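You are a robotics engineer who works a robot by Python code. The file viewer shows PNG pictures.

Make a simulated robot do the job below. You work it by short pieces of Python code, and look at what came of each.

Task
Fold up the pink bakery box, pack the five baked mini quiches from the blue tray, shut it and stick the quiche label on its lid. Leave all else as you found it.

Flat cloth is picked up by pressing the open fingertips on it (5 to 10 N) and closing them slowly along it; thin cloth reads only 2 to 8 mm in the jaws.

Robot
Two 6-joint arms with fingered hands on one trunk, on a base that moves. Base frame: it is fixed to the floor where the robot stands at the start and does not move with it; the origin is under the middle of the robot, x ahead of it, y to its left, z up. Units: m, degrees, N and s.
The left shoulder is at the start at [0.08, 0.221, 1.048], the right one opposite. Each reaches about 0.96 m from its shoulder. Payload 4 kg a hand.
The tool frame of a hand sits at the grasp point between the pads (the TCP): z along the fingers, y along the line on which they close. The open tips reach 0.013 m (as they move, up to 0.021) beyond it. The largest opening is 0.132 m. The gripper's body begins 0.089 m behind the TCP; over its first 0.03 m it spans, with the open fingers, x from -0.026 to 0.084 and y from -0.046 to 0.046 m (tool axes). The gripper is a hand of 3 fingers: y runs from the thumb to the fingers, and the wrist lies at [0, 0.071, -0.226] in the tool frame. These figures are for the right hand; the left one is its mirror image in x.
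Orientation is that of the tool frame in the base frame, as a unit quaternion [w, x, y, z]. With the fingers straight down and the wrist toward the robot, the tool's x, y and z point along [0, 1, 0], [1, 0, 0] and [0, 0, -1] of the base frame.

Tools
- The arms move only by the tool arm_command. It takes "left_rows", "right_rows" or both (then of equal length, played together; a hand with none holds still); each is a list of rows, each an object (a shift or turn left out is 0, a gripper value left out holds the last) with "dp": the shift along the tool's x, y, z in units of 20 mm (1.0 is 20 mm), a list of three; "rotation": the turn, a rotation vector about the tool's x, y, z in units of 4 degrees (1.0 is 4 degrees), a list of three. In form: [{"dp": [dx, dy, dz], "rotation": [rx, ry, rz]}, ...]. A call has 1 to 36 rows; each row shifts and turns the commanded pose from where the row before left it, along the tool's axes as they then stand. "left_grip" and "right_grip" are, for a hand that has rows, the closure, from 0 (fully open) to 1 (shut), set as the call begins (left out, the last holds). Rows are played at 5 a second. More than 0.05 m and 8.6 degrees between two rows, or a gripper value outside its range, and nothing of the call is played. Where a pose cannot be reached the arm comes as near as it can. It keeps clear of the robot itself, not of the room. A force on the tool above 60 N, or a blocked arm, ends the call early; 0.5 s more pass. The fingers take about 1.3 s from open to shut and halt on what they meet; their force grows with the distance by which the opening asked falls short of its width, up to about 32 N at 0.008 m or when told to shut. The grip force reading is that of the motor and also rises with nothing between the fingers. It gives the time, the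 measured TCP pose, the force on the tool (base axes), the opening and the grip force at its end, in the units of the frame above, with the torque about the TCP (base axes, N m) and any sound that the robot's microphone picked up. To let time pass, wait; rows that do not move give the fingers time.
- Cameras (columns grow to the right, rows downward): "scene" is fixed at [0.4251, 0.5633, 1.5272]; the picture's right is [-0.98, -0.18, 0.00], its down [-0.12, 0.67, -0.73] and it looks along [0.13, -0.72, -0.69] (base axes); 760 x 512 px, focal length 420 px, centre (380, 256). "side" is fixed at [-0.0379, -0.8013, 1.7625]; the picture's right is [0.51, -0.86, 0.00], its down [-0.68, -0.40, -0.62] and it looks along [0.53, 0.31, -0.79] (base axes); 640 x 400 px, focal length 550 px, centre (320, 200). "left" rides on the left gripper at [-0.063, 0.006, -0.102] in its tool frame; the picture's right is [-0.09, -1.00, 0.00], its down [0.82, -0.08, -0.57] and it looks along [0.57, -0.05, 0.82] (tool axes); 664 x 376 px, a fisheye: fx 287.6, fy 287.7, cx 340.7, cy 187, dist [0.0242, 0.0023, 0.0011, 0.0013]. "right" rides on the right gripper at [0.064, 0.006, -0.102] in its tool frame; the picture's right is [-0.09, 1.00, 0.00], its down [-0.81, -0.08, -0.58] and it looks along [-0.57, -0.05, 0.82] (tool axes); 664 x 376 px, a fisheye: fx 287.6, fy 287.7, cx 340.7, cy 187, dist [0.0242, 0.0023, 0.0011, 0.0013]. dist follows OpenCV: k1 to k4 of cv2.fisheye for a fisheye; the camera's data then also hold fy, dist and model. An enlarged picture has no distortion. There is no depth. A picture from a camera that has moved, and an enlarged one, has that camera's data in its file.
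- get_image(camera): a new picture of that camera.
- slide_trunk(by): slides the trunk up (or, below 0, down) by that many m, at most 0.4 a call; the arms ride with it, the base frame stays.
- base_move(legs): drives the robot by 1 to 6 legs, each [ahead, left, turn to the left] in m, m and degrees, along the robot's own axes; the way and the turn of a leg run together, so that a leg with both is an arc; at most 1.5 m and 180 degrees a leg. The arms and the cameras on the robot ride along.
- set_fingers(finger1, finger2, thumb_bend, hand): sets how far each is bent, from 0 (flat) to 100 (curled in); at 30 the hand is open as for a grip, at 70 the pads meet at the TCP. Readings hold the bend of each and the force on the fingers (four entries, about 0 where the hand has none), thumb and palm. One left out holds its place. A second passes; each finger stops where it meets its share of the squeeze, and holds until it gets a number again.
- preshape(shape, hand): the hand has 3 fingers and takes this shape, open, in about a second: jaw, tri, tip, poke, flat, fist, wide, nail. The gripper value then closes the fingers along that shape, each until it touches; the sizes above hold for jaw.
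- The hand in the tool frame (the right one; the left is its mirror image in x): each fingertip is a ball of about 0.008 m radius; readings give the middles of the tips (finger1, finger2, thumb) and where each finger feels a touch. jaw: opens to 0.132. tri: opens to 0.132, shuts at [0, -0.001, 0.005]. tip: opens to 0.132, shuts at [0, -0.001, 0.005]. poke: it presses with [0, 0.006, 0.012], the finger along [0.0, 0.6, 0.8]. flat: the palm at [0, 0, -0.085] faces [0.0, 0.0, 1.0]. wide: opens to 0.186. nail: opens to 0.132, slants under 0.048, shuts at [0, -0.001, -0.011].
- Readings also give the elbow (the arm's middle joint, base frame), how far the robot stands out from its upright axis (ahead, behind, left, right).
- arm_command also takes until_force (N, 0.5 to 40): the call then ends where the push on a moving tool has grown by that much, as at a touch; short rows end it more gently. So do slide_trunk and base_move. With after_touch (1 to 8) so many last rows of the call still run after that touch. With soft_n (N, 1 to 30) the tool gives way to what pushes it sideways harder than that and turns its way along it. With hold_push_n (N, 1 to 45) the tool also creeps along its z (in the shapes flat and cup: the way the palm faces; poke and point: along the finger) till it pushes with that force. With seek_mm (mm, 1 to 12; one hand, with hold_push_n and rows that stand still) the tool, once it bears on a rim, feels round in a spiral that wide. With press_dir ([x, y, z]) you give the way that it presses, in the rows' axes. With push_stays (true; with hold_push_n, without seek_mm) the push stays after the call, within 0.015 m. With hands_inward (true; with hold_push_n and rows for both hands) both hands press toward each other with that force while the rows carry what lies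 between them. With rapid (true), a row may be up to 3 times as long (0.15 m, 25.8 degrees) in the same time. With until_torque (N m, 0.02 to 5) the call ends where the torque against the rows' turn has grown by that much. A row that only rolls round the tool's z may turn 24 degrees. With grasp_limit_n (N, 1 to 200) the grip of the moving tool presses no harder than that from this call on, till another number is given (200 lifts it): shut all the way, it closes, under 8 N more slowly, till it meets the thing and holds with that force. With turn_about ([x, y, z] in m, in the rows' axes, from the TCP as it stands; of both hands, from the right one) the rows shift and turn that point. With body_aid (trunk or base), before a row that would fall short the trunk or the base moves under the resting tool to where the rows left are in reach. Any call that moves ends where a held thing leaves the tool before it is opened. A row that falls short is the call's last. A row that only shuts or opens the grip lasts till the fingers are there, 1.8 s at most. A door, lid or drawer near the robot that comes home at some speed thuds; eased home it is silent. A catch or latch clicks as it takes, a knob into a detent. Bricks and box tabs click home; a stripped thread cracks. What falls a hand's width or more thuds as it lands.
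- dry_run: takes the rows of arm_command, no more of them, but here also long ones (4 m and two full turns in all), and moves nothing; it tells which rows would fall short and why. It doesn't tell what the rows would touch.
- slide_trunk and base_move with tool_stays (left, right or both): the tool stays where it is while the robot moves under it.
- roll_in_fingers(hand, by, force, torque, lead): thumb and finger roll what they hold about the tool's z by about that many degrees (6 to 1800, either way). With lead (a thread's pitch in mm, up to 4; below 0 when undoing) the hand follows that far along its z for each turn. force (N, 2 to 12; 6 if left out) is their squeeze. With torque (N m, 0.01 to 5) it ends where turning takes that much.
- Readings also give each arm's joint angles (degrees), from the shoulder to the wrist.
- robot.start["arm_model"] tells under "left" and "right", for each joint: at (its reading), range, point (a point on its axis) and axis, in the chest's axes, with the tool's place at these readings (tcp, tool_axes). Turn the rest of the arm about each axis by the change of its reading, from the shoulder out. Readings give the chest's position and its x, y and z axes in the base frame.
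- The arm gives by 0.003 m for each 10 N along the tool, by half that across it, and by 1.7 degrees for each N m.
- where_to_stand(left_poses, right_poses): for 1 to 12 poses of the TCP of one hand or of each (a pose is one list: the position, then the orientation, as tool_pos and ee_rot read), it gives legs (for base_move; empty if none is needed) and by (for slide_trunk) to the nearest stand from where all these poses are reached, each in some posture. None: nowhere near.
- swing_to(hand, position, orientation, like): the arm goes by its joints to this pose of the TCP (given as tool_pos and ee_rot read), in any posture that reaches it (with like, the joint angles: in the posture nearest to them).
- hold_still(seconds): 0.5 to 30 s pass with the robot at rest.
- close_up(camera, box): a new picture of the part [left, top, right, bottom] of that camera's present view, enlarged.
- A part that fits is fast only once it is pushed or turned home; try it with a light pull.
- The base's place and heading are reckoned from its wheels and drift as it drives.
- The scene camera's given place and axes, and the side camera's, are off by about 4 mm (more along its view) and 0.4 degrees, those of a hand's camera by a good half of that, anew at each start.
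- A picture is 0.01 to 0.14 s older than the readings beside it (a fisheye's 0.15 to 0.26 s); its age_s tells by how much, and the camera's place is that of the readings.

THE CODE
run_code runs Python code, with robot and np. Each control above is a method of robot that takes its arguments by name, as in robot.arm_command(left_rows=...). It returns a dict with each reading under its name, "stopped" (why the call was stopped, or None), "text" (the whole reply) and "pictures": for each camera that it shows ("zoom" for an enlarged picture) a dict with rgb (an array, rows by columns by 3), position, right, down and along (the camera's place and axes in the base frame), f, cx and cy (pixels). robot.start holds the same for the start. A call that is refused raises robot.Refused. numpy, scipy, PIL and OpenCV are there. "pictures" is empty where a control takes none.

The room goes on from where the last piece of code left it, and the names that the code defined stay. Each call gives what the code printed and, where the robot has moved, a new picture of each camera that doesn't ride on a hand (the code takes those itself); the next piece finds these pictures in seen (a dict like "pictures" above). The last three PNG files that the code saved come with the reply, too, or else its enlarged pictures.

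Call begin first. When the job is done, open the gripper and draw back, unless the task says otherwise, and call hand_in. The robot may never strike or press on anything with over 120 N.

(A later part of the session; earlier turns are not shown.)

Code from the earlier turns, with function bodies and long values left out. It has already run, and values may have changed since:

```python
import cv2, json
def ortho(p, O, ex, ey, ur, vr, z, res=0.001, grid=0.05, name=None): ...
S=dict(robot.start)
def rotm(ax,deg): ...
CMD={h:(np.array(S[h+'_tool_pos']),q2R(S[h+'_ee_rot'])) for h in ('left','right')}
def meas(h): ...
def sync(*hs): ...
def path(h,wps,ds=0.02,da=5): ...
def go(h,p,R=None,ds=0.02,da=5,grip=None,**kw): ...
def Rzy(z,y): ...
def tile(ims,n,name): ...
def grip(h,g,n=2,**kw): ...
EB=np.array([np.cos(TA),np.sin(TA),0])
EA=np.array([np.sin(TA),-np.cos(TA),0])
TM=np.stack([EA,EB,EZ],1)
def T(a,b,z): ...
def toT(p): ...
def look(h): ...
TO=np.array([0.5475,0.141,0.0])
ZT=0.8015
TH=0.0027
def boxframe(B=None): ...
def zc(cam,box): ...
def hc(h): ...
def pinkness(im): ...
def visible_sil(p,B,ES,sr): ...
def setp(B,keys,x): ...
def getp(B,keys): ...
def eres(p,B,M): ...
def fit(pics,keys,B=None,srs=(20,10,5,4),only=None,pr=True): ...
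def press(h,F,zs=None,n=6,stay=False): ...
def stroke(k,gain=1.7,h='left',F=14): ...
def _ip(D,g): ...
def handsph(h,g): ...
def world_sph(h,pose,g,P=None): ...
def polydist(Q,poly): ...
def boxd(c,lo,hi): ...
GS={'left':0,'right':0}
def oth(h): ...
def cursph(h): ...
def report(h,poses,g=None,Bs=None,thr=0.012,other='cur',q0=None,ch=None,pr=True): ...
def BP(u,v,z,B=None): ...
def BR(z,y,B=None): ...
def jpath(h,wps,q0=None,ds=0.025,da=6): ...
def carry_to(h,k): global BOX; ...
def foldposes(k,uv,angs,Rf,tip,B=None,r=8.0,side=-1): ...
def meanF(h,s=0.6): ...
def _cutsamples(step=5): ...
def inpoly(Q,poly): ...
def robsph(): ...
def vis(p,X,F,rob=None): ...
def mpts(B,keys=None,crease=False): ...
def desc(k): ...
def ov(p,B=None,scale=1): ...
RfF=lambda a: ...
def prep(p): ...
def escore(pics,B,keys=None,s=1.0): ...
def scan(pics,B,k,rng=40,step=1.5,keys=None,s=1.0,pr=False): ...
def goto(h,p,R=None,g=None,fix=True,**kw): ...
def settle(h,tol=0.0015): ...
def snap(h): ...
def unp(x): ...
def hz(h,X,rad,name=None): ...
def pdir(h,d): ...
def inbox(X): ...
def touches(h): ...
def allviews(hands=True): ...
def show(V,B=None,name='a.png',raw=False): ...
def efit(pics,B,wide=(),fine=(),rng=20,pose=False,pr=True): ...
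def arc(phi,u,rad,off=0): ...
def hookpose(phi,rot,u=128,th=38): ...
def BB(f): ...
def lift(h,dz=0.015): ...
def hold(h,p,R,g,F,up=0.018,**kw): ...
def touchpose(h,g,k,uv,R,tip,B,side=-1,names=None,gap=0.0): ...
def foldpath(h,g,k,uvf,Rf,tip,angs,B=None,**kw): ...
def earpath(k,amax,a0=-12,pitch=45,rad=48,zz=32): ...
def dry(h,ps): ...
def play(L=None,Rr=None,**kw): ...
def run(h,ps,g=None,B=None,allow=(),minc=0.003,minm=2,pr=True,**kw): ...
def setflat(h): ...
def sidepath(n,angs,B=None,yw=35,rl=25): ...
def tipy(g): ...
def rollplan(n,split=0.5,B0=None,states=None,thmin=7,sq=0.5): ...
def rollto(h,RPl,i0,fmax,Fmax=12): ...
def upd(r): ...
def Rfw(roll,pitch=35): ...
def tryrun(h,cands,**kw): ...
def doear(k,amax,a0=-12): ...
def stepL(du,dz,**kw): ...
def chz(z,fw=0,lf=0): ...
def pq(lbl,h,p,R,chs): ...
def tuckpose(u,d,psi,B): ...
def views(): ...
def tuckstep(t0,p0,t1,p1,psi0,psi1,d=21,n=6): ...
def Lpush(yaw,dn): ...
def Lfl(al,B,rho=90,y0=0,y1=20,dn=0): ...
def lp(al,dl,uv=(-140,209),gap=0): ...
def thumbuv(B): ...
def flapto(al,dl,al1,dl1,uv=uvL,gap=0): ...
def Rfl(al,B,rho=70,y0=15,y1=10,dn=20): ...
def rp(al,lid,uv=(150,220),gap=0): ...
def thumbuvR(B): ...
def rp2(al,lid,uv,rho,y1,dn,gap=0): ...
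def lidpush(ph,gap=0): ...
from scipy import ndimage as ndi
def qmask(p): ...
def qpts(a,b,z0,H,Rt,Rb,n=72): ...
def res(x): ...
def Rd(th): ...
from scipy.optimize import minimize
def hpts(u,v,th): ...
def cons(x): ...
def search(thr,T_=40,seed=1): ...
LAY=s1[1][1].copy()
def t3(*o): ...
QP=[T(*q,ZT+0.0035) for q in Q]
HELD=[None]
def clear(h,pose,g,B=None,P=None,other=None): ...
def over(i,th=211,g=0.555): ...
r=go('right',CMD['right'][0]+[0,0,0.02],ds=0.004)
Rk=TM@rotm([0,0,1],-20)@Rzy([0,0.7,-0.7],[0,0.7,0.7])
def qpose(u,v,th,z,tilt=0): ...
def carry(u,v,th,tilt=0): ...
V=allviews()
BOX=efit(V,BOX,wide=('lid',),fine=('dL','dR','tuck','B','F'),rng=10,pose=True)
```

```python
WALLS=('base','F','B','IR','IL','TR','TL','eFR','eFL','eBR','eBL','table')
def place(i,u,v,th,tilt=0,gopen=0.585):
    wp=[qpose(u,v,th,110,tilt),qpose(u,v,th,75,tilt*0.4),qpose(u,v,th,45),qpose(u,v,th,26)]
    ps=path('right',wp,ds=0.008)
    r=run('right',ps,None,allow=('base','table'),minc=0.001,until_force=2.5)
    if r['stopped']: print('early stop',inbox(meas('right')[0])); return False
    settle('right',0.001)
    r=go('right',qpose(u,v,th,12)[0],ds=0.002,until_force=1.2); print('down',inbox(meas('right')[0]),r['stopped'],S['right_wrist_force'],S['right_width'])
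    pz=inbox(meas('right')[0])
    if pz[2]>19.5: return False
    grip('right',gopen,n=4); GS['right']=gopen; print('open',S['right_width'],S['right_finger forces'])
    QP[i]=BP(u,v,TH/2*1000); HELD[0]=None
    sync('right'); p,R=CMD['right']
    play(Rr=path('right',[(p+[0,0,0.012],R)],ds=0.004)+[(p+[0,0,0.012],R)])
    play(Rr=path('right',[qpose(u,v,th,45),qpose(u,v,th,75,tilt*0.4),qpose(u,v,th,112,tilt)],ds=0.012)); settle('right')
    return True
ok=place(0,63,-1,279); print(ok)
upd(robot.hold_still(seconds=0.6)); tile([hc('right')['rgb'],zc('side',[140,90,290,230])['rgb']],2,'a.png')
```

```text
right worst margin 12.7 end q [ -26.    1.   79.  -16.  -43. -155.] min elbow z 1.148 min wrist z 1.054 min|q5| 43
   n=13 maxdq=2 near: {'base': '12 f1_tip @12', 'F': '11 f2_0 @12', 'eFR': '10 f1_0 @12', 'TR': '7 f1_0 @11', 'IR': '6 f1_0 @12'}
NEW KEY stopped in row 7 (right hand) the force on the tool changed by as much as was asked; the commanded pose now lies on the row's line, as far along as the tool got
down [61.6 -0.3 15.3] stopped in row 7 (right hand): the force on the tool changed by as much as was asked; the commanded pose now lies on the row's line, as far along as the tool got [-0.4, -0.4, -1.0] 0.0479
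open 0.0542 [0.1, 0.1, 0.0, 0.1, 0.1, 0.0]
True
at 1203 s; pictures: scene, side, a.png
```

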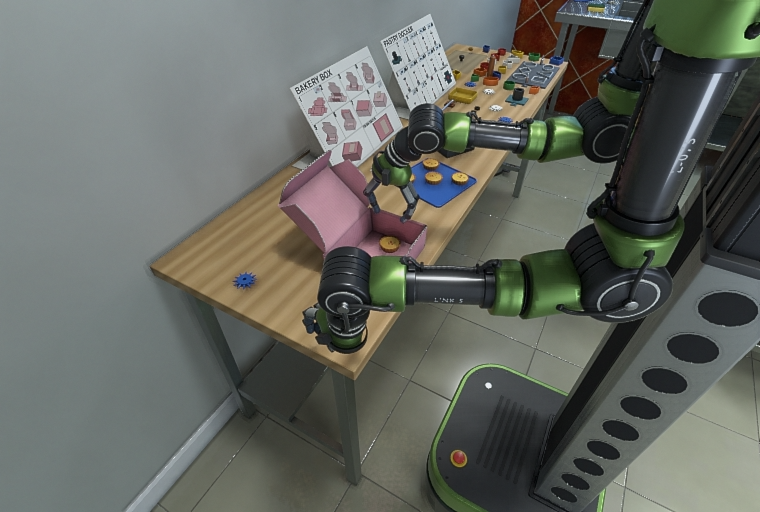

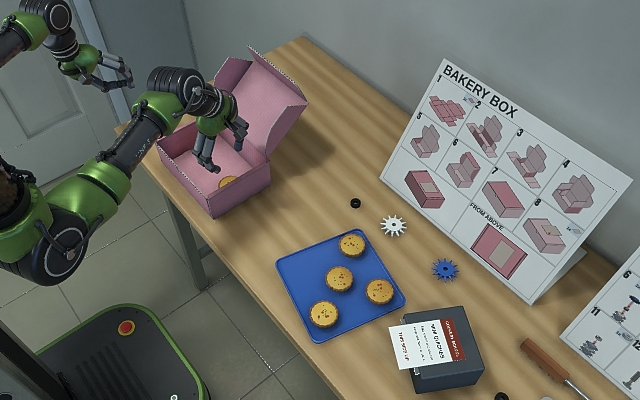

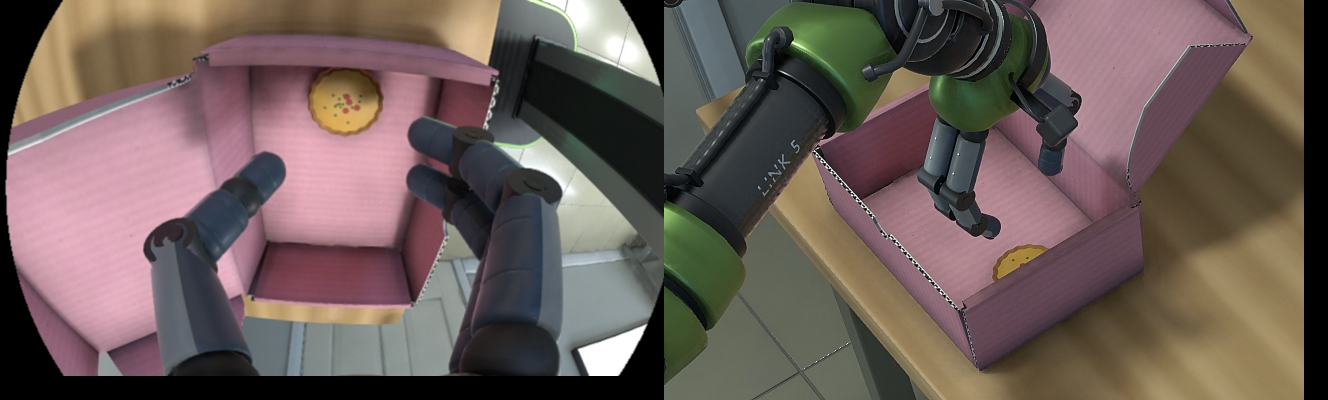

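```python
def qloc(p,X0,ztop):
    # yellow filling, rectified on the plane of the quiche's top
    t=toT(X0); im=ortho(p,TO,EA,EB,(t[0]-0.04,t[0]+0.04),(t[1]-0.04,t[1]+0.04),ztop,res=0.0005,grid=0)
    hsv=cv2.cvtColor(cv2.GaussianBlur(im,(0,0),1),cv2.COLOR_RGB2HSV); m=(hsv[...,0]>=17)&(hsv[...,0]<=34)&(hsv[...,1]>120)
    m=ndi.binary_fill_holes(ndi.binary_closing(m,iterations=2)); m=ndi.binary_opening(m,iterations=4); lab,n=ndi.label(m); l=lab[80,80]
    if l==0: return None,0,im
    ys,xs=np.nonzero(lab==l); (cx,cy),rad=cv2.minEnclosingCircle(np.c_[xs,ys].astype(np.float32))
    cv2.circle(im,(int(cx),int(cy)),int(rad),(0,255,0),1)
    return T(t[0]-0.04+cx*0.0005,t[1]+0.04-cy*0.0005,X0[2]),rad*0.5,im
z=hc('right'); X,rad,im=qloc(z,QP[0],ZT+0.0027+0.0145); print(inbox(X),rad)
def pick(i,th=211):
    p,R=over(i,th)
    upd(robot.hold_still(seconds=0.5)); X,rad,im=qloc(hc('right'),QP[i],ZT+0.018); d=X-QP[i]; print('seen off',np.round(d*1000,1),rad)
    if np.linalg.norm(d)<0.005 and 20<rad<28: p=p+d; run('right',path('right',[(p+[0,0,0.028],R)]),0.555,pr=False)
    r=run('right',path('right',[(p,R)],ds=0.005),0.555,allow=('rim','tray','q%d'%i),minc=0.001,until_force=3); print(r['stopped'],toT(meas('right')[0]),S['right_finger forces'])
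    assert meas('right')[0][2]<ZT+0.0205
    grip('right',1.0,n=8,grasp_limit_n=4); go('right',CMD['right'][0]+[0,0,0.02],ds=0.004); upd(robot.hold_still(seconds=0.5))
    print('held',S['right_width'],S['right_finger forces'],S['right_fingertips']); assert 0.044<S['right_width']<0.054
    HELD[0]=i; GS['right']=0.645; return im
im2=pick(2)
carry(*LAY[1],tilt=6)
V=allviews(); B2=efit(V,BOX,pose=True); tile([im,im2,V[3]['rgb']],3,'a.png')
```

```text
[59.3 -1.3  1.3] 24.293954849243164
seen off [0.1 1.3 0. ] 25.53866195678711
right worst margin 49.5 end q [  14.    6.   72.  -35.  -53. -120.] min elbow z 1.153 min wrist z 1.046 min|q5| 53
   n=6 maxdq=1 near: {'table': '6 f1_tip @5', 'tray': '3 f1_tip @5', 'q2': '3 th_tip @4', 'q3': '5 th_2 @5'}
None [0.6929 0.141  0.8204] [0.1, 0.0, 0.0, 0.0, 0.0, 0.1]
held 0.0477 [1.3, 1.7, 0.0, 0.0, 3.0, 0.0] [[0.012, 0.0319, 0.0049], [-0.0125, 0.033, 0.0053], [0.0005, -0.0327, 0.0038]]
right worst margin 10.5 end q [ -34.   20.   68.  -38. -104.  -61.] min elbow z 1.150 min wrist z 1.084 min|q5| 59
   n=23 maxdq=4 near: {}
efit {'a': 293.9, 'b': 114.4, 'yaw': -0.7}
at 1225 s; pictures: scene, side, a.png
```

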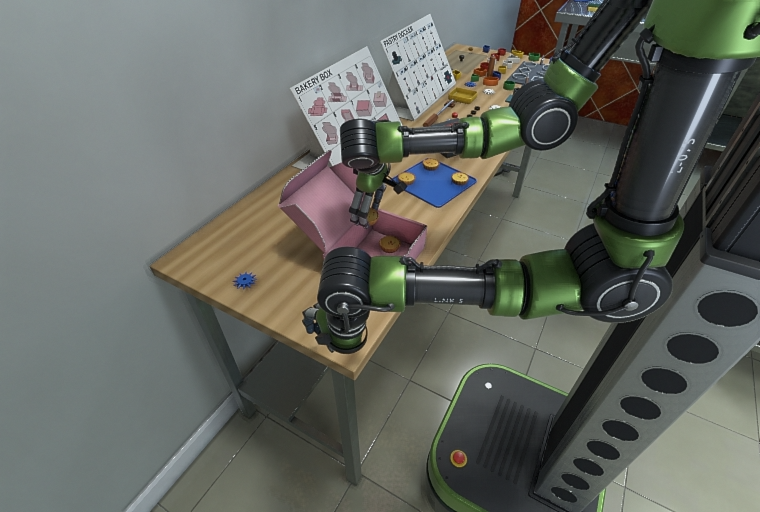

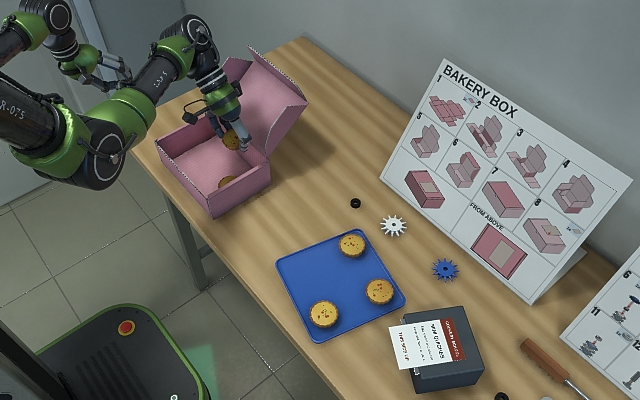

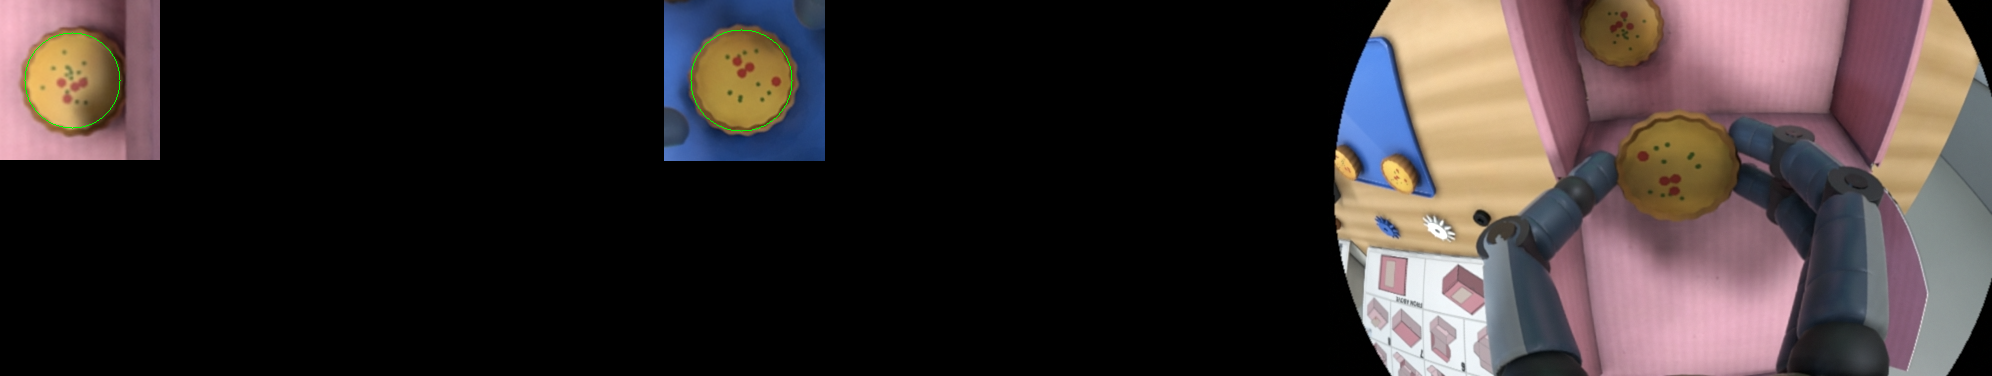

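```python
BOX.update(a=0.2945,b=0.1152,yaw=-0.5)
n_,c_,r_=handsph('right',0.585); m=c_[:,2]>-0.09; cs,rs=c_[m]*1000,r_[m]*1000
def replan(fixed,rest):
    k=len(fixed); F=np.array(fixed,float)
    skip=len(cons(F))
    f=lambda z:cons(np.r_[F.ravel(),z[:-1]])[skip:]
    best=None
    for s in range(6):
        x0=np.array(rest,float)+np.random.default_rng(s).normal(0,1,(5-k,3))*[3,3,8]*(s>0)
        r=minimize(lambda z:-z[-1]-0.02*np.minimum(f(z),5).mean(),np.r_[x0.ravel(),-5],constraints={'type':'ineq','fun':lambda z:f(z)-z[-1]},bounds=[(-63,63),(-37,44),(176,280)]*(5-k)+[(-50,5)],method='SLSQP',options={'maxiter':80})
        if best is None or f(r.x).min()>best[0]+0.05: best=(f(r.x).min(),r.x[:-1].reshape(-1,3))
    print(round(best[0],1),np.round(best[1],1).tolist()); return np.vstack([F,best[1]])
QP[0]=BP(61,-1,1.35)
LAY=replan([[61,-1,279]],LAY[1:])
run('right',path('right',[qpose(*LAY[1],110,6)]),None,pr=False); settle('right',0.001)
ok=place(2,*LAY[1],tilt=6); print(ok)
upd(robot.hold_still(seconds=0.6)); z=hc('right')
ims=[]
for i in(0,2):
    X,rad,im=qloc(z,QP[i],ZT+0.0027+0.0145); print(i,None if X is None else inbox(X),rad); ims.append(im)
tile([z['rgb'],np.hstack(ims)],2,'a.png')
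```

```text
1.4 [[29.3, 44.0, 181.9], [19.4, -37.0, 176.0], [-34.8, -27.2, 211.9], [-37.6, 31.7, 217.0]]
right worst margin 10.3 end q [-32.  31.  37. -33. -91. -53.] min elbow z 1.184 min wrist z 1.055 min|q5| 91
   n=13 maxdq=3 near: {'base': '12 f1_tip @12', 'eBR': '8 th_0 @12', 'SR': '11 th_0 @12', 'TR': '4 th_0 @11', 'IR': '4 th_0 @12', 'q0': '11 th_tip @12'}
down [28.6 44.3 15. ] stopped in row 7 (right hand): the force on the tool changed by as much as was asked; the commanded pose now lies on the row's line, as far along as the tool got [0.2, -0.5, 0.9] 0.0465
open 0.0545 [0.1, 0.0, 0.0, 0.0, 0.1, 0.0]
True
0 [60.6  1.7  1.3] 24.64824867248535
2 [27.2 46.5  1.3] 24.597692489624023
at 1242 s; pictures: scene, side, a.png
```

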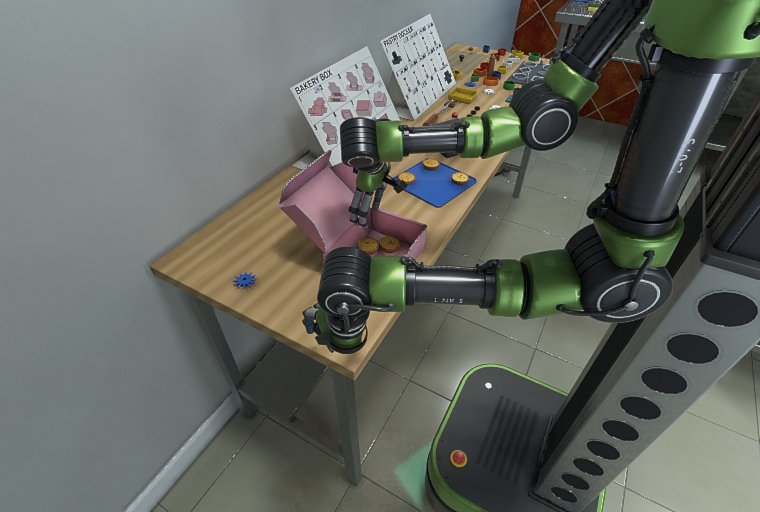

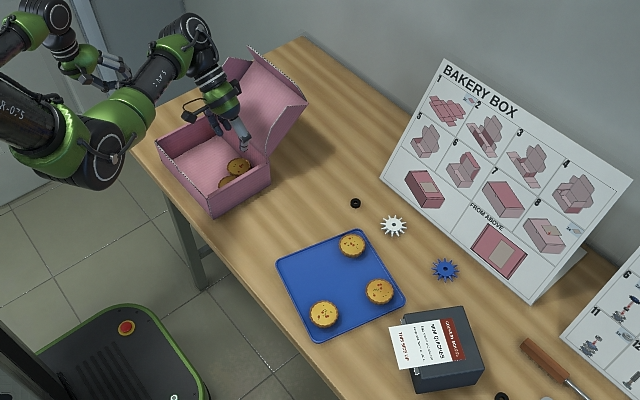

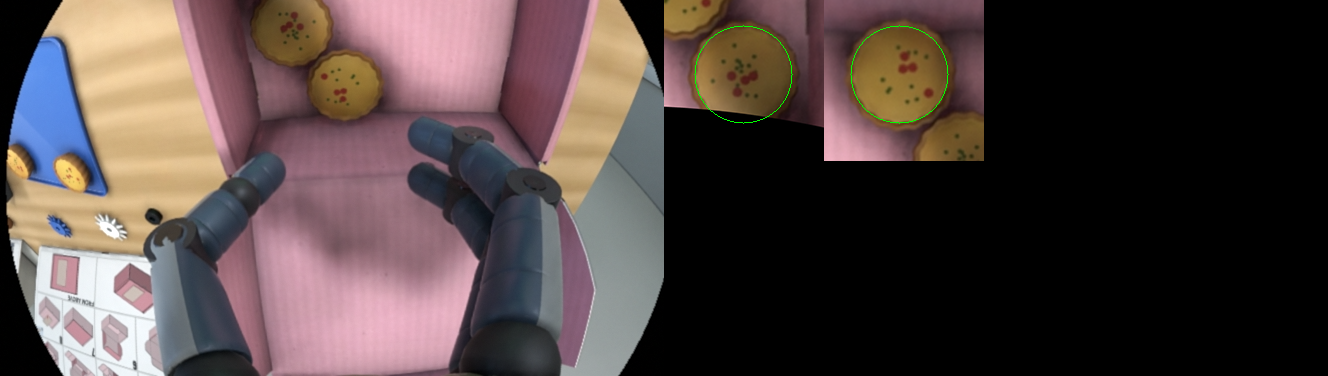

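```python
QP[0]=BP(61,0,1.35); QP[2]=BP(28,44.5,1.35)
run('right',path('right',[(T(0.48,0.12,ZT+0.125),Rd(200))],ds=0.025),0.555,pr=False)
im=pick(1)
carry(*LAY[2],tilt=10)
ok=place(1,*LAY[2],tilt=10); print(ok)
def look(ids):
    upd(robot.hold_still(seconds=0.6)); z=hc('right'); ims=[]
    for i in ids:
        X,rad,im=qloc(z,QP[i],ZT+0.0027+0.0145); print(i,None if X is None else inbox(X),rad); ims.append(im)
    tile([z['rgb'],zc('scene',[320,195,440,300])['rgb']],2,'a.png')
look((0,2,1))
```

```text
seen off [1.9 1.1 0. ] 25.17800521850586
right worst margin 52.9 end q [   7.   18.   55.  -39.  -53. -109.] min elbow z 1.176 min wrist z 1.046 min|q5| 53
   n=6 maxdq=1 near: {'table': '6 f1_tip @5', 'rim': '-1 f2_tip @5', 'tray': '3 f1_tip @5', 'q1': '3 f1_tip @4'}
NEW KEY stopped in row 6 (right hand) the force on the tool changed by as much as was asked; the commanded pose now lies on the row's line, as far along as the tool got
stopped in row 6 (right hand): the force on the tool changed by as much as was asked; the commanded pose now lies on the row's line, as far along as the tool got [0.6506 0.2169 0.8226] [0.1, 0.4, 0.0, 0.0, 0.1, 0.0]
Traceback (most recent call last):
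  File "code140", line 3, in <module>
    im=pick(1)
  File "code138", line 16, in pick
    assert meas('right')[0][2]<ZT+0.0205
           ^^^^^^^^^^^^^^^^^^^^^^^^^^^^^
AssertionError
at 1255 s; pictures: scene, side
```

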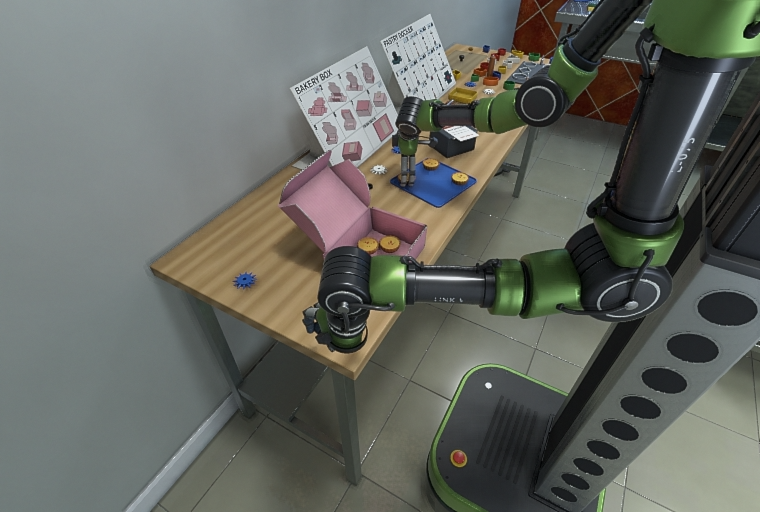

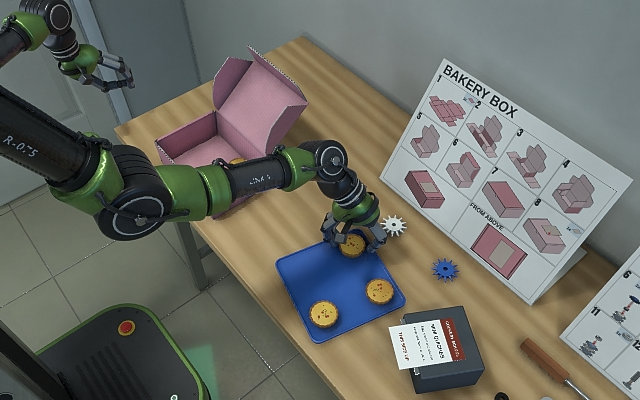

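```python
def finish_pick(i):
    grip('right',1.0,n=8,grasp_limit_n=4); go('right',CMD['right'][0]+[0,0,0.02],ds=0.004); upd(robot.hold_still(seconds=0.5))
    print('held',S['right_width'],S['right_finger forces'],S['right_fingertips']); assert 0.044<S['right_width']<0.054
    HELD[0]=i; GS['right']=0.645
p=T(0.6527,0.2135,ZT+0.0215); R=Rd(211)
go('right',p,R,ds=0.002,grip=0.59); GS['right']=0.59
r=go('right',p-[0,0,0.003],R,ds=0.001,until_force=3); print(r['stopped'],toT(meas('right')[0]),S['right_finger forces'])
h_=hc('right')['rgb']
assert meas('right')[0][2]<ZT+0.0205
finish_pick(1)
tile([h_,hc('right')['rgb']],2,'a.png')
```

```text
None [0.6521 0.2137 0.8209] [0.0, 0.0, 0.0, 0.1, 0.1, 0.1]
held 0.0481 [1.5, 1.6, 0.0, 0.1, 3.2, 0.0] [[0.012, 0.0322, 0.0045], [-0.0114, 0.0317, 0.0047], [-0.0007, -0.033, 0.0045]]
at 1265 s; pictures: scene, side, a.png
```

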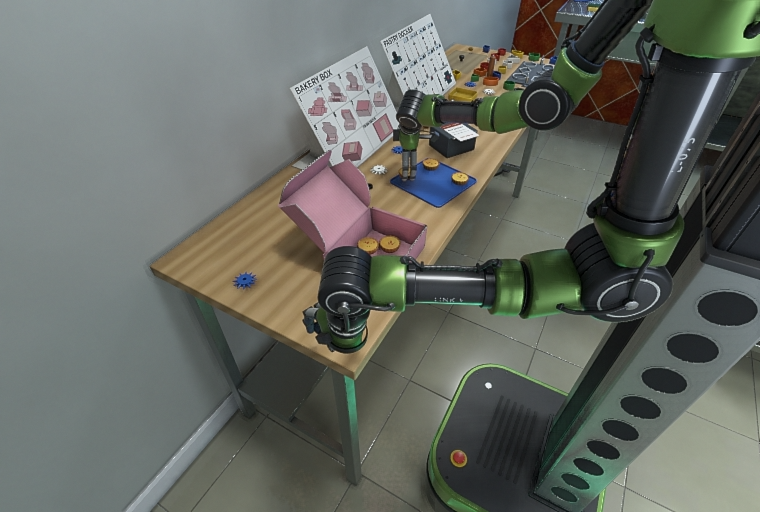

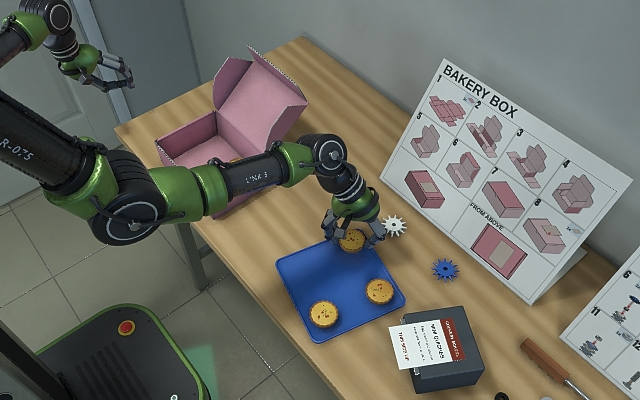

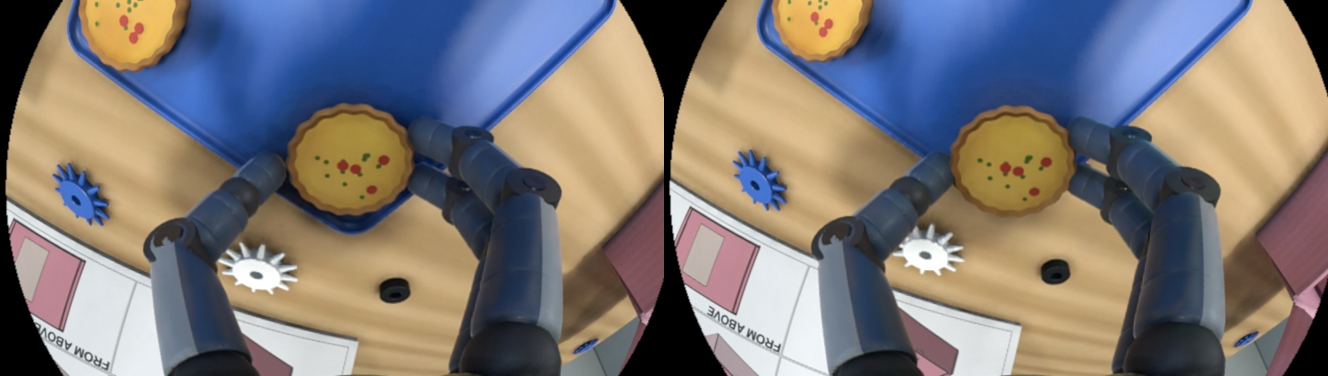

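```python
def look(ids):
    upd(robot.hold_still(seconds=0.6)); z=hc('right'); ims=[]
    for i in ids:
        X,rad,im=qloc(z,QP[i],ZT+0.0027+0.0145); print(i,None if X is None else inbox(X),rad); ims.append(im)
    tile([z['rgb'],zc('scene',[320,195,440,300])['rgb']],2,'a.png')
carry(*LAY[2],tilt=10)
ok=place(1,*LAY[2],tilt=10); print(ok)
look((0,2,1))
```

```text
right worst margin 2.1 end q [ -41.    9.   83.  -36. -113.  -49.] min elbow z 1.154 min wrist z 1.084 min|q5| 59
   n=23 maxdq=4 near: {}
right worst margin 2.2 end q [ -38.   18.   57.  -29. -103.  -47.] min elbow z 1.160 min wrist z 1.055 min|q5| 103
   n=13 maxdq=3 near: {'base': '12 f1_tip @12', 'q0': '6 th_tip @12'}
down [ 19.6 -36.   15.5] stopped in row 7 (right hand): the force on the tool changed by as much as was asked; the commanded pose now lies on the row's line, as far along as the tool got [-0.2, -0.8, -0.4] 0.0478
open 0.0541 [0.0, 0.0, 0.0, 0.1, 0.0, 0.1]
True
0 None 0
2 [27.7 46.   1.3] 24.450254440307617
1 [ 17.6 -36.8   1.3] 24.27181053161621
at 1285 s; pictures: scene, side, a.png
```

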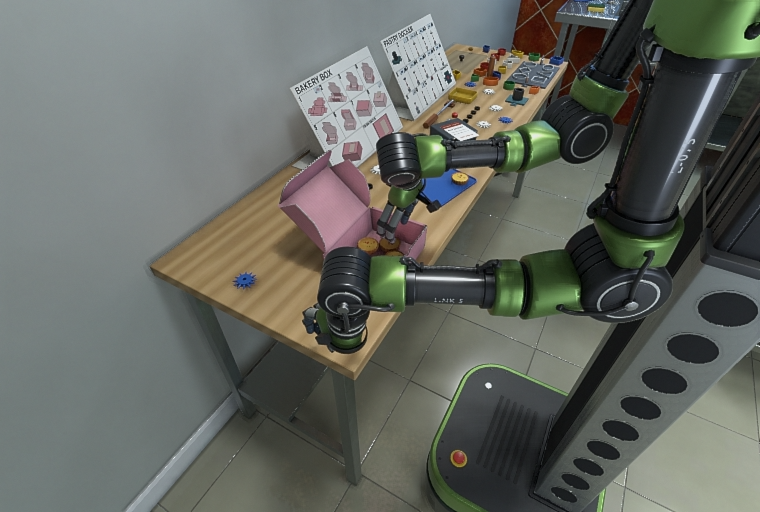

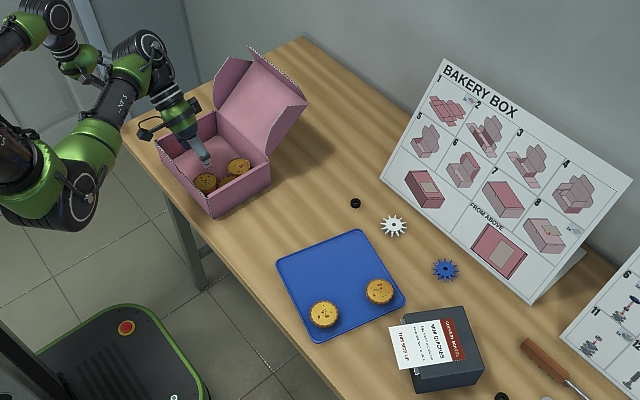

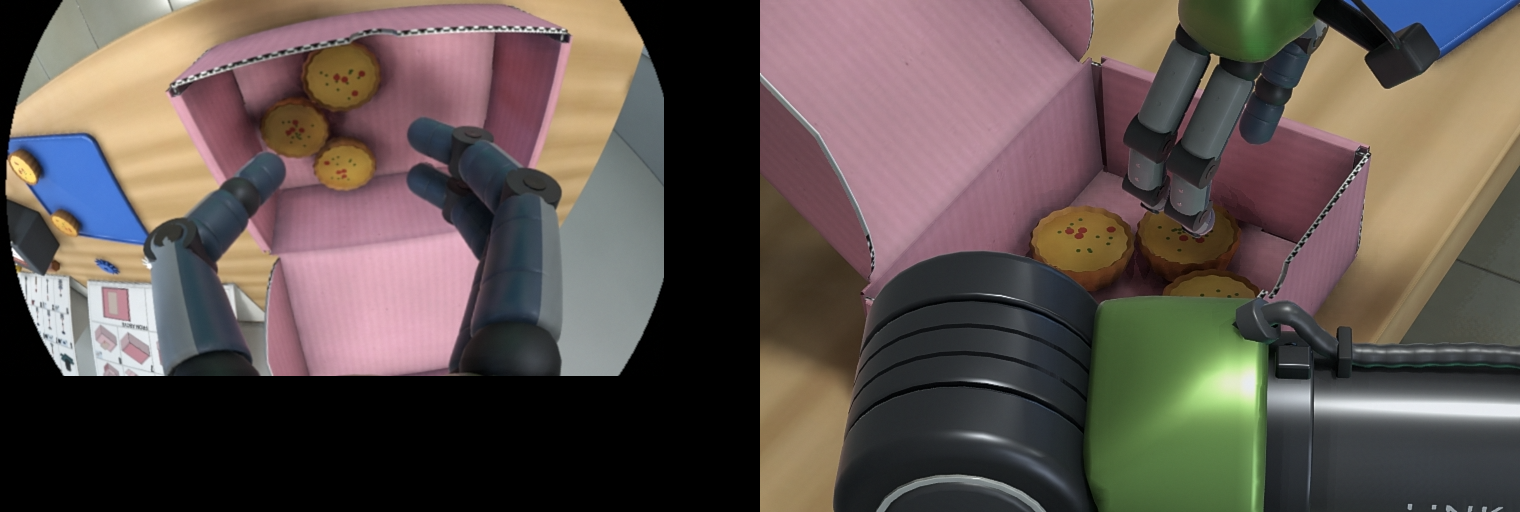

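```python
QP[1]=BP(18.3,-37,1.35)
LAY=replan([[61,0,279],[28,45,182],[18.3,-37,176]],LAY[3:])
def pick(i,th=211,bias=(0,0),g=0.57):
    p,R=over(i,th,g)
    upd(robot.hold_still(seconds=0.5)); X,rad,im=qloc(hc('right'),QP[i],ZT+0.018); d=X-QP[i]; print('seen off',np.round(TM.T@d*1000,1),rad)
    if np.linalg.norm(d)<0.006 and 20<rad<28: p=p+d*0.6
    p=p+EA*bias[0]+EB*bias[1]; run('right',path('right',[(p+[0,0,0.02],R)]),g,pr=False); settle('right',0.0008)
    r=run('right',path('right',[(p-[0,0,0.0005],R)],ds=0.004),g,allow=('rim','tray','q%d'%i),minc=0.001,until_force=3); print(r['stopped'],toT(meas('right')[0]),S['right_finger forces'])
    assert meas('right')[0][2]<ZT+0.0205
    finish_pick(i)
run('right',path('right',[(T(0.48,0.09,ZT+0.125),Rd(200))],ds=0.025),0.57,pr=False)
pick(4,bias=(-0.001,0.0017))
carry(*LAY[3],tilt=0)
ok=place(4,*LAY[3]); print(ok)
look((2,1,4))
```

```text
1.0 [[-35.5, -27.5, 212.0], [-38.4, 31.4, 217.8]]
seen off [-2.2  0.8  0. ] 25.30670928955078
right worst margin 40.5 end q [  22.   -2.   81.  -30.  -49. -130.] min elbow z 1.147 min wrist z 1.046 min|q5| 49
   n=6 maxdq=1 near: {'table': '6 f1_tip @5', 'rim': '-1 f1_tip @5', 'tray': '2 f1_tip @5', 'q4': '2 f1_tip @4'}
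None [0.7288 0.0743 0.8204] [0.1, 0.0, 0.0, 0.1, 0.0, 0.1]
held 0.0468 [1.8, 1.4, 0.1, 0.0, 3.4, 0.0] [[0.0125, 0.0316, 0.0049], [-0.0118, 0.0298, 0.0055], [0.0002, -0.0335, 0.0044]]
right worst margin 16.1 end q [-45.  15.  76. -39. -99. -80.] min elbow z 1.147 min wrist z 1.084 min|q5| 55
   n=28 maxdq=4 near: {}
right worst margin 16.2 end q [-44.  19.  56. -39. -86. -71.] min elbow z 1.172 min wrist z 1.055 min|q5| 86
   n=13 maxdq=2 near: {'base': '12 f1_tip @12', 'F': '1 f1_0 @12', 'eFL': '6 f2_0 @12', 'SL': '10 f2_0 @12', 'TL': '3 f2_0 @11', 'IL': '3 f2_0 @12', 'q1': '3 th_tip @12'}
Traceback (most recent call last):
  File "code143", line 14, in <module>
    ok=place(4,*LAY[3]); print(ok)
  File "code137", line 5, in place
    r=run('right',ps,None,allow=('base','table'),minc=0.001,until_force=2.5)
  File "code62", line 24, in run
    if w<minm or bad: raise RuntimeError('not played: margin %.0f, %s'%(w,bad))
                      ^^^^^^^^^^^^^^^^^^^^^^^^^^^^^^^^^^^^^^^^^^^^^^^^^^^^^^^^^
RuntimeError: not played: margin 16, {'F': (0.0006936783455387262, 'f1_0', 12)}
at 1310 s; pictures: scene, side
```

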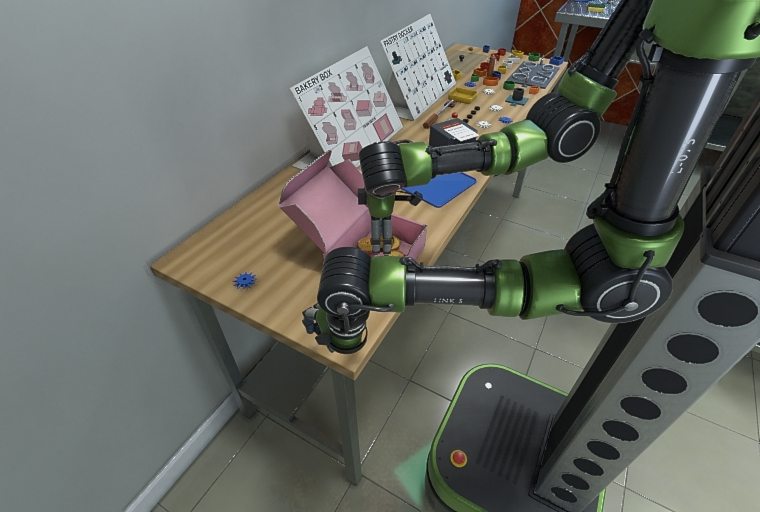

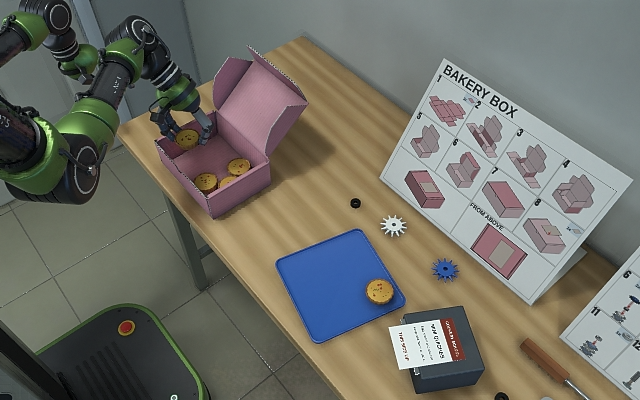

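```python
BOX['ang']['F']=87.5
LAY[3]=[-35.8,-25.8,211]
run('right',path('right',[qpose(*LAY[3],110)]),None,pr=False); settle('right',0.0008)
ok=place(4,*LAY[3],gopen=0.595); print(ok)
look((2,1,4))
```

```text
right worst margin 15.8 end q [-44.  19.  55. -39. -87. -70.] min elbow z 1.173 min wrist z 1.055 min|q5| 87
   n=13 maxdq=2 near: {'base': '12 f1_tip @12', 'F': '4 f1_0 @12', 'eFL': '6 f2_0 @12', 'SL': '9 f2_0 @12', 'TL': '2 f2_0 @11', 'IL': '2 f2_0 @12', 'q1': '4 th_tip @12'}
down [-35.9 -25.6  15.1] stopped in row 7 (right hand): the force on the tool changed by as much as was asked; the commanded pose now lies on the row's line, as far along as the tool got [0.4, -0.3, 0.0] 0.046
open 0.0524 [0.1, 0.1, 0.0, 0.1, 0.0, 0.0]
True
2 [28.  45.   1.3] 24.864683151245117
1 [ 19.7 -37.6   1.3] 24.422222137451172
4 [-35.7 -30.7   1.3] 24.494140625
at 1327 s; pictures: scene, side, a.png
```

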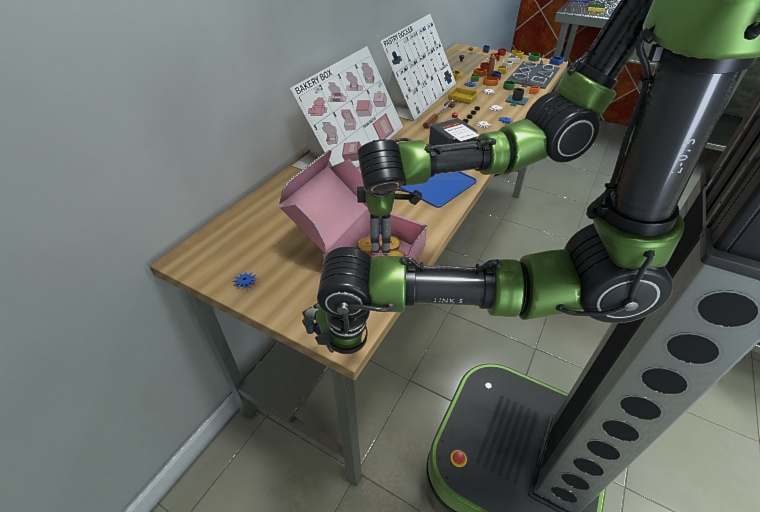

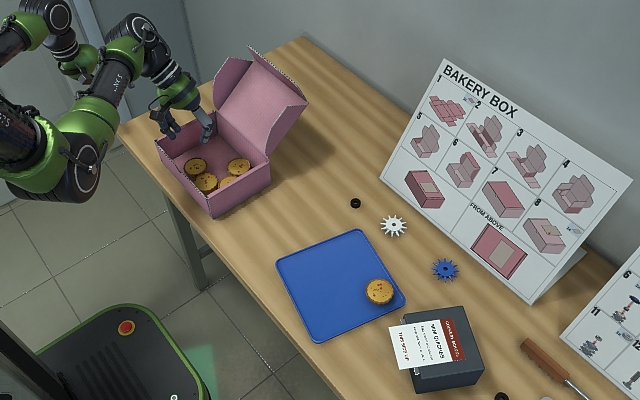

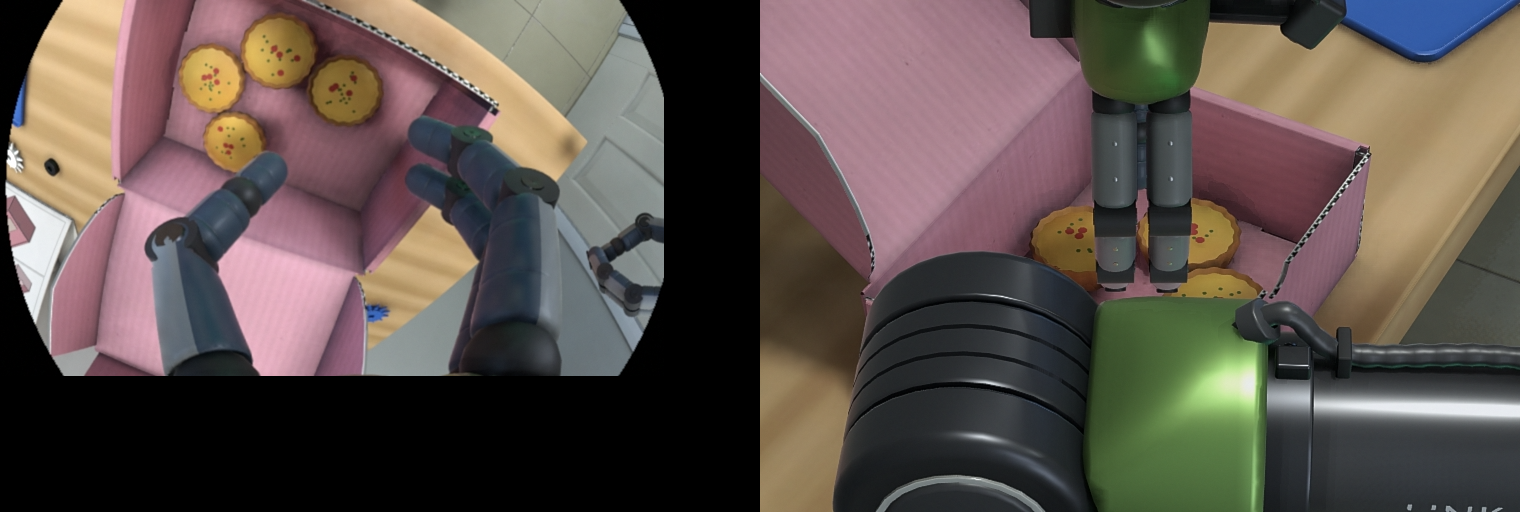

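```python
QP[4]=BP(-35.7,-29.8,1.35); QP[1]=BP(19,-37.3,1.35)
LAY=replan([[61,0,279],[28,45,182],[19,-37.3,176],[-35.7,-29.8,211]],LAY[4:])
run('right',path('right',[(T(0.48,0.12,ZT+0.125),Rd(205))],ds=0.025),0.57,pr=False)
pick(3)
carry(*LAY[4],tilt=0)
V=allviews(); B2=efit(V,BOX,pose=True)
```

```text
1.3 [[-38.5, 30.4, 218.7]]
seen off [-1.7 -0.   0. ] 25.35236167907715
right worst margin 45.2 end q [  21.   18.   56.  -34.  -45. -124.] min elbow z 1.175 min wrist z 1.046 min|q5| 45
   n=6 maxdq=1 near: {'table': '6 f1_tip @5', 'rim': '5 th_tip @5', 'tray': '2 f1_tip @5', 'q3': '2 th_tip @4'}
None [0.7644 0.1842 0.8212] [0.1, 0.0, 0.0, 0.0, 0.0, 0.0]
held 0.0471 [1.8, 1.5, 0.0, 0.0, 3.3, 0.0] [[0.0119, 0.0322, 0.0058], [-0.0122, 0.0313, 0.0053], [-0.0003, -0.0317, 0.0039]]
right worst margin 25.2 end q [-40.  22.  66. -40. -90. -87.] min elbow z 1.155 min wrist z 1.084 min|q5| 52
   n=30 maxdq=4 near: {'dR': '5 th_1 @24'}
efit {'a': 293.8, 'b': 116.9, 'yaw': -0.1}
at 1353 s; pictures: scene, side, 1606_zoom.png, 1607_zoom.png
```

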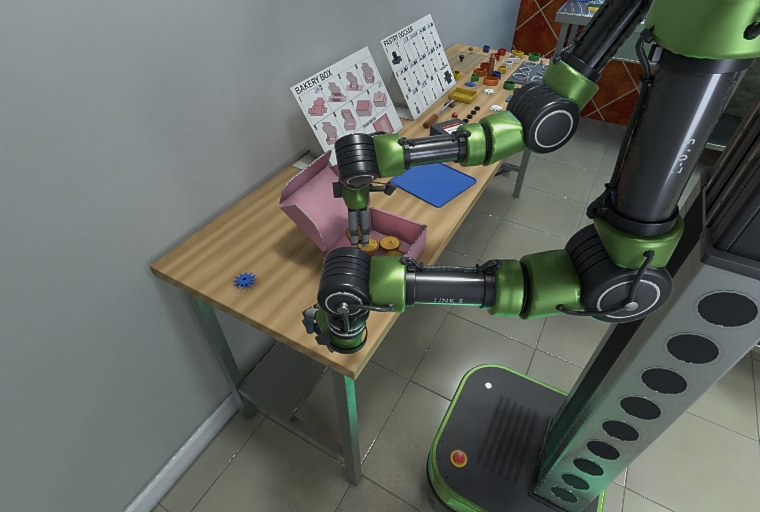

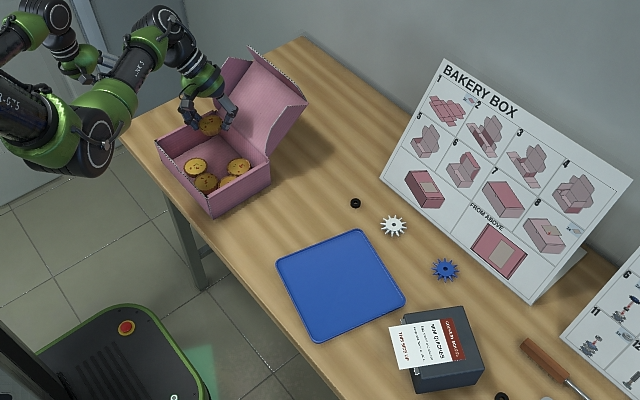

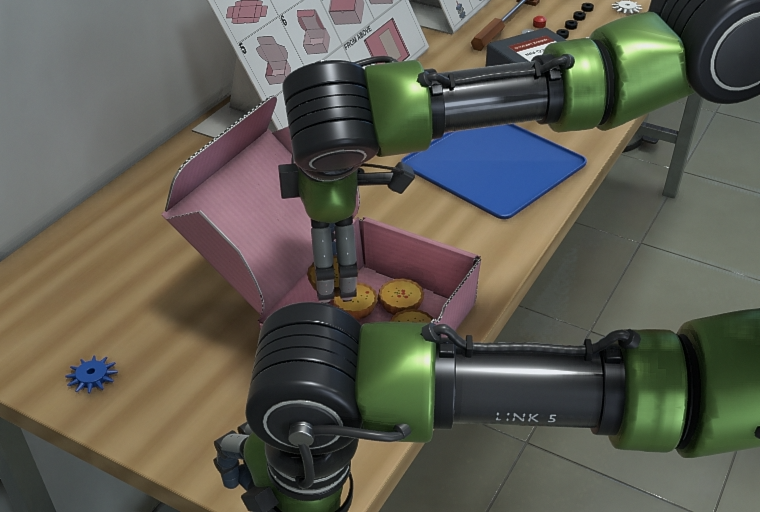

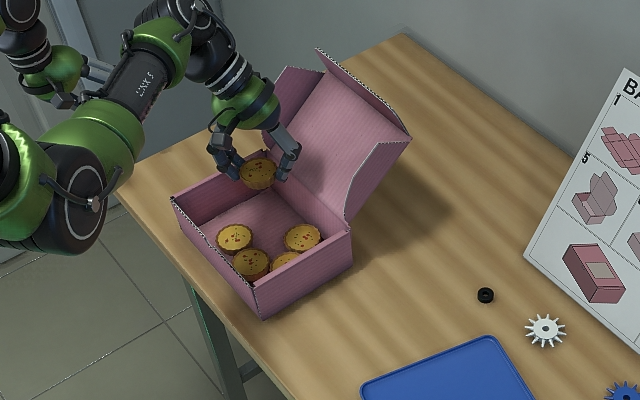

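```python
ok=place(3,-38.3,31,218.5,gopen=0.595); print(ok)
run('right',path('right',[(BP(0,-25,150),boxframe()[1]@rotm([1,0,0],0)@Rzy([0,0,-1],[-0.7,-0.7,0]))]),0.2); settle('right')
look((0,2,1,4,3))
```

```text
right worst margin 25.1 end q [-40.  27.  43. -41. -76. -75.] min elbow z 1.188 min wrist z 1.054 min|q5| 76
   n=13 maxdq=2 near: {'base': '12 f1_tip @12', 'B': '4 th_0 @12', 'eBL': '7 f2_0 @12', 'eFL': '12 f2_0 @12', 'SL': '9 f2_0 @12', 'TL': '3 f2_0 @11', 'IL': '2 f2_0 @12', 'lid': '5 th_0 @11', 'q2': '6 th_tip @12', 'q4': '3 f1_tip @12'}
down [-39.1  31.7  15.4] stopped in row 7 (right hand): the force on the tool changed by as much as was asked; the commanded pose now lies on the row's line, as far along as the tool got [-0.3, 0.1, 0.6] 0.0465
open 0.0528 [0.2, 0.0, 0.1, 0.1, 0.0, 0.0]
True
right worst margin 19.7 end q [-41.   9.  91. -40. -95. -99.] min elbow z 1.158 min wrist z 1.150 min|q5| 92
   n=4 maxdq=6 near: {}
0 [62.   0.5  1.3] 24.386079788208008
2 [28.2 44.9  1.3] 24.56426239013672
1 [ 20.4 -37.8   1.3] 24.38545799255371
4 [-34.7 -30.7   1.3] 24.698637008666992
3 [-39.   28.5   1.3] 24.26865005493164
at 1370 s; pictures: scene, side, a.png
```

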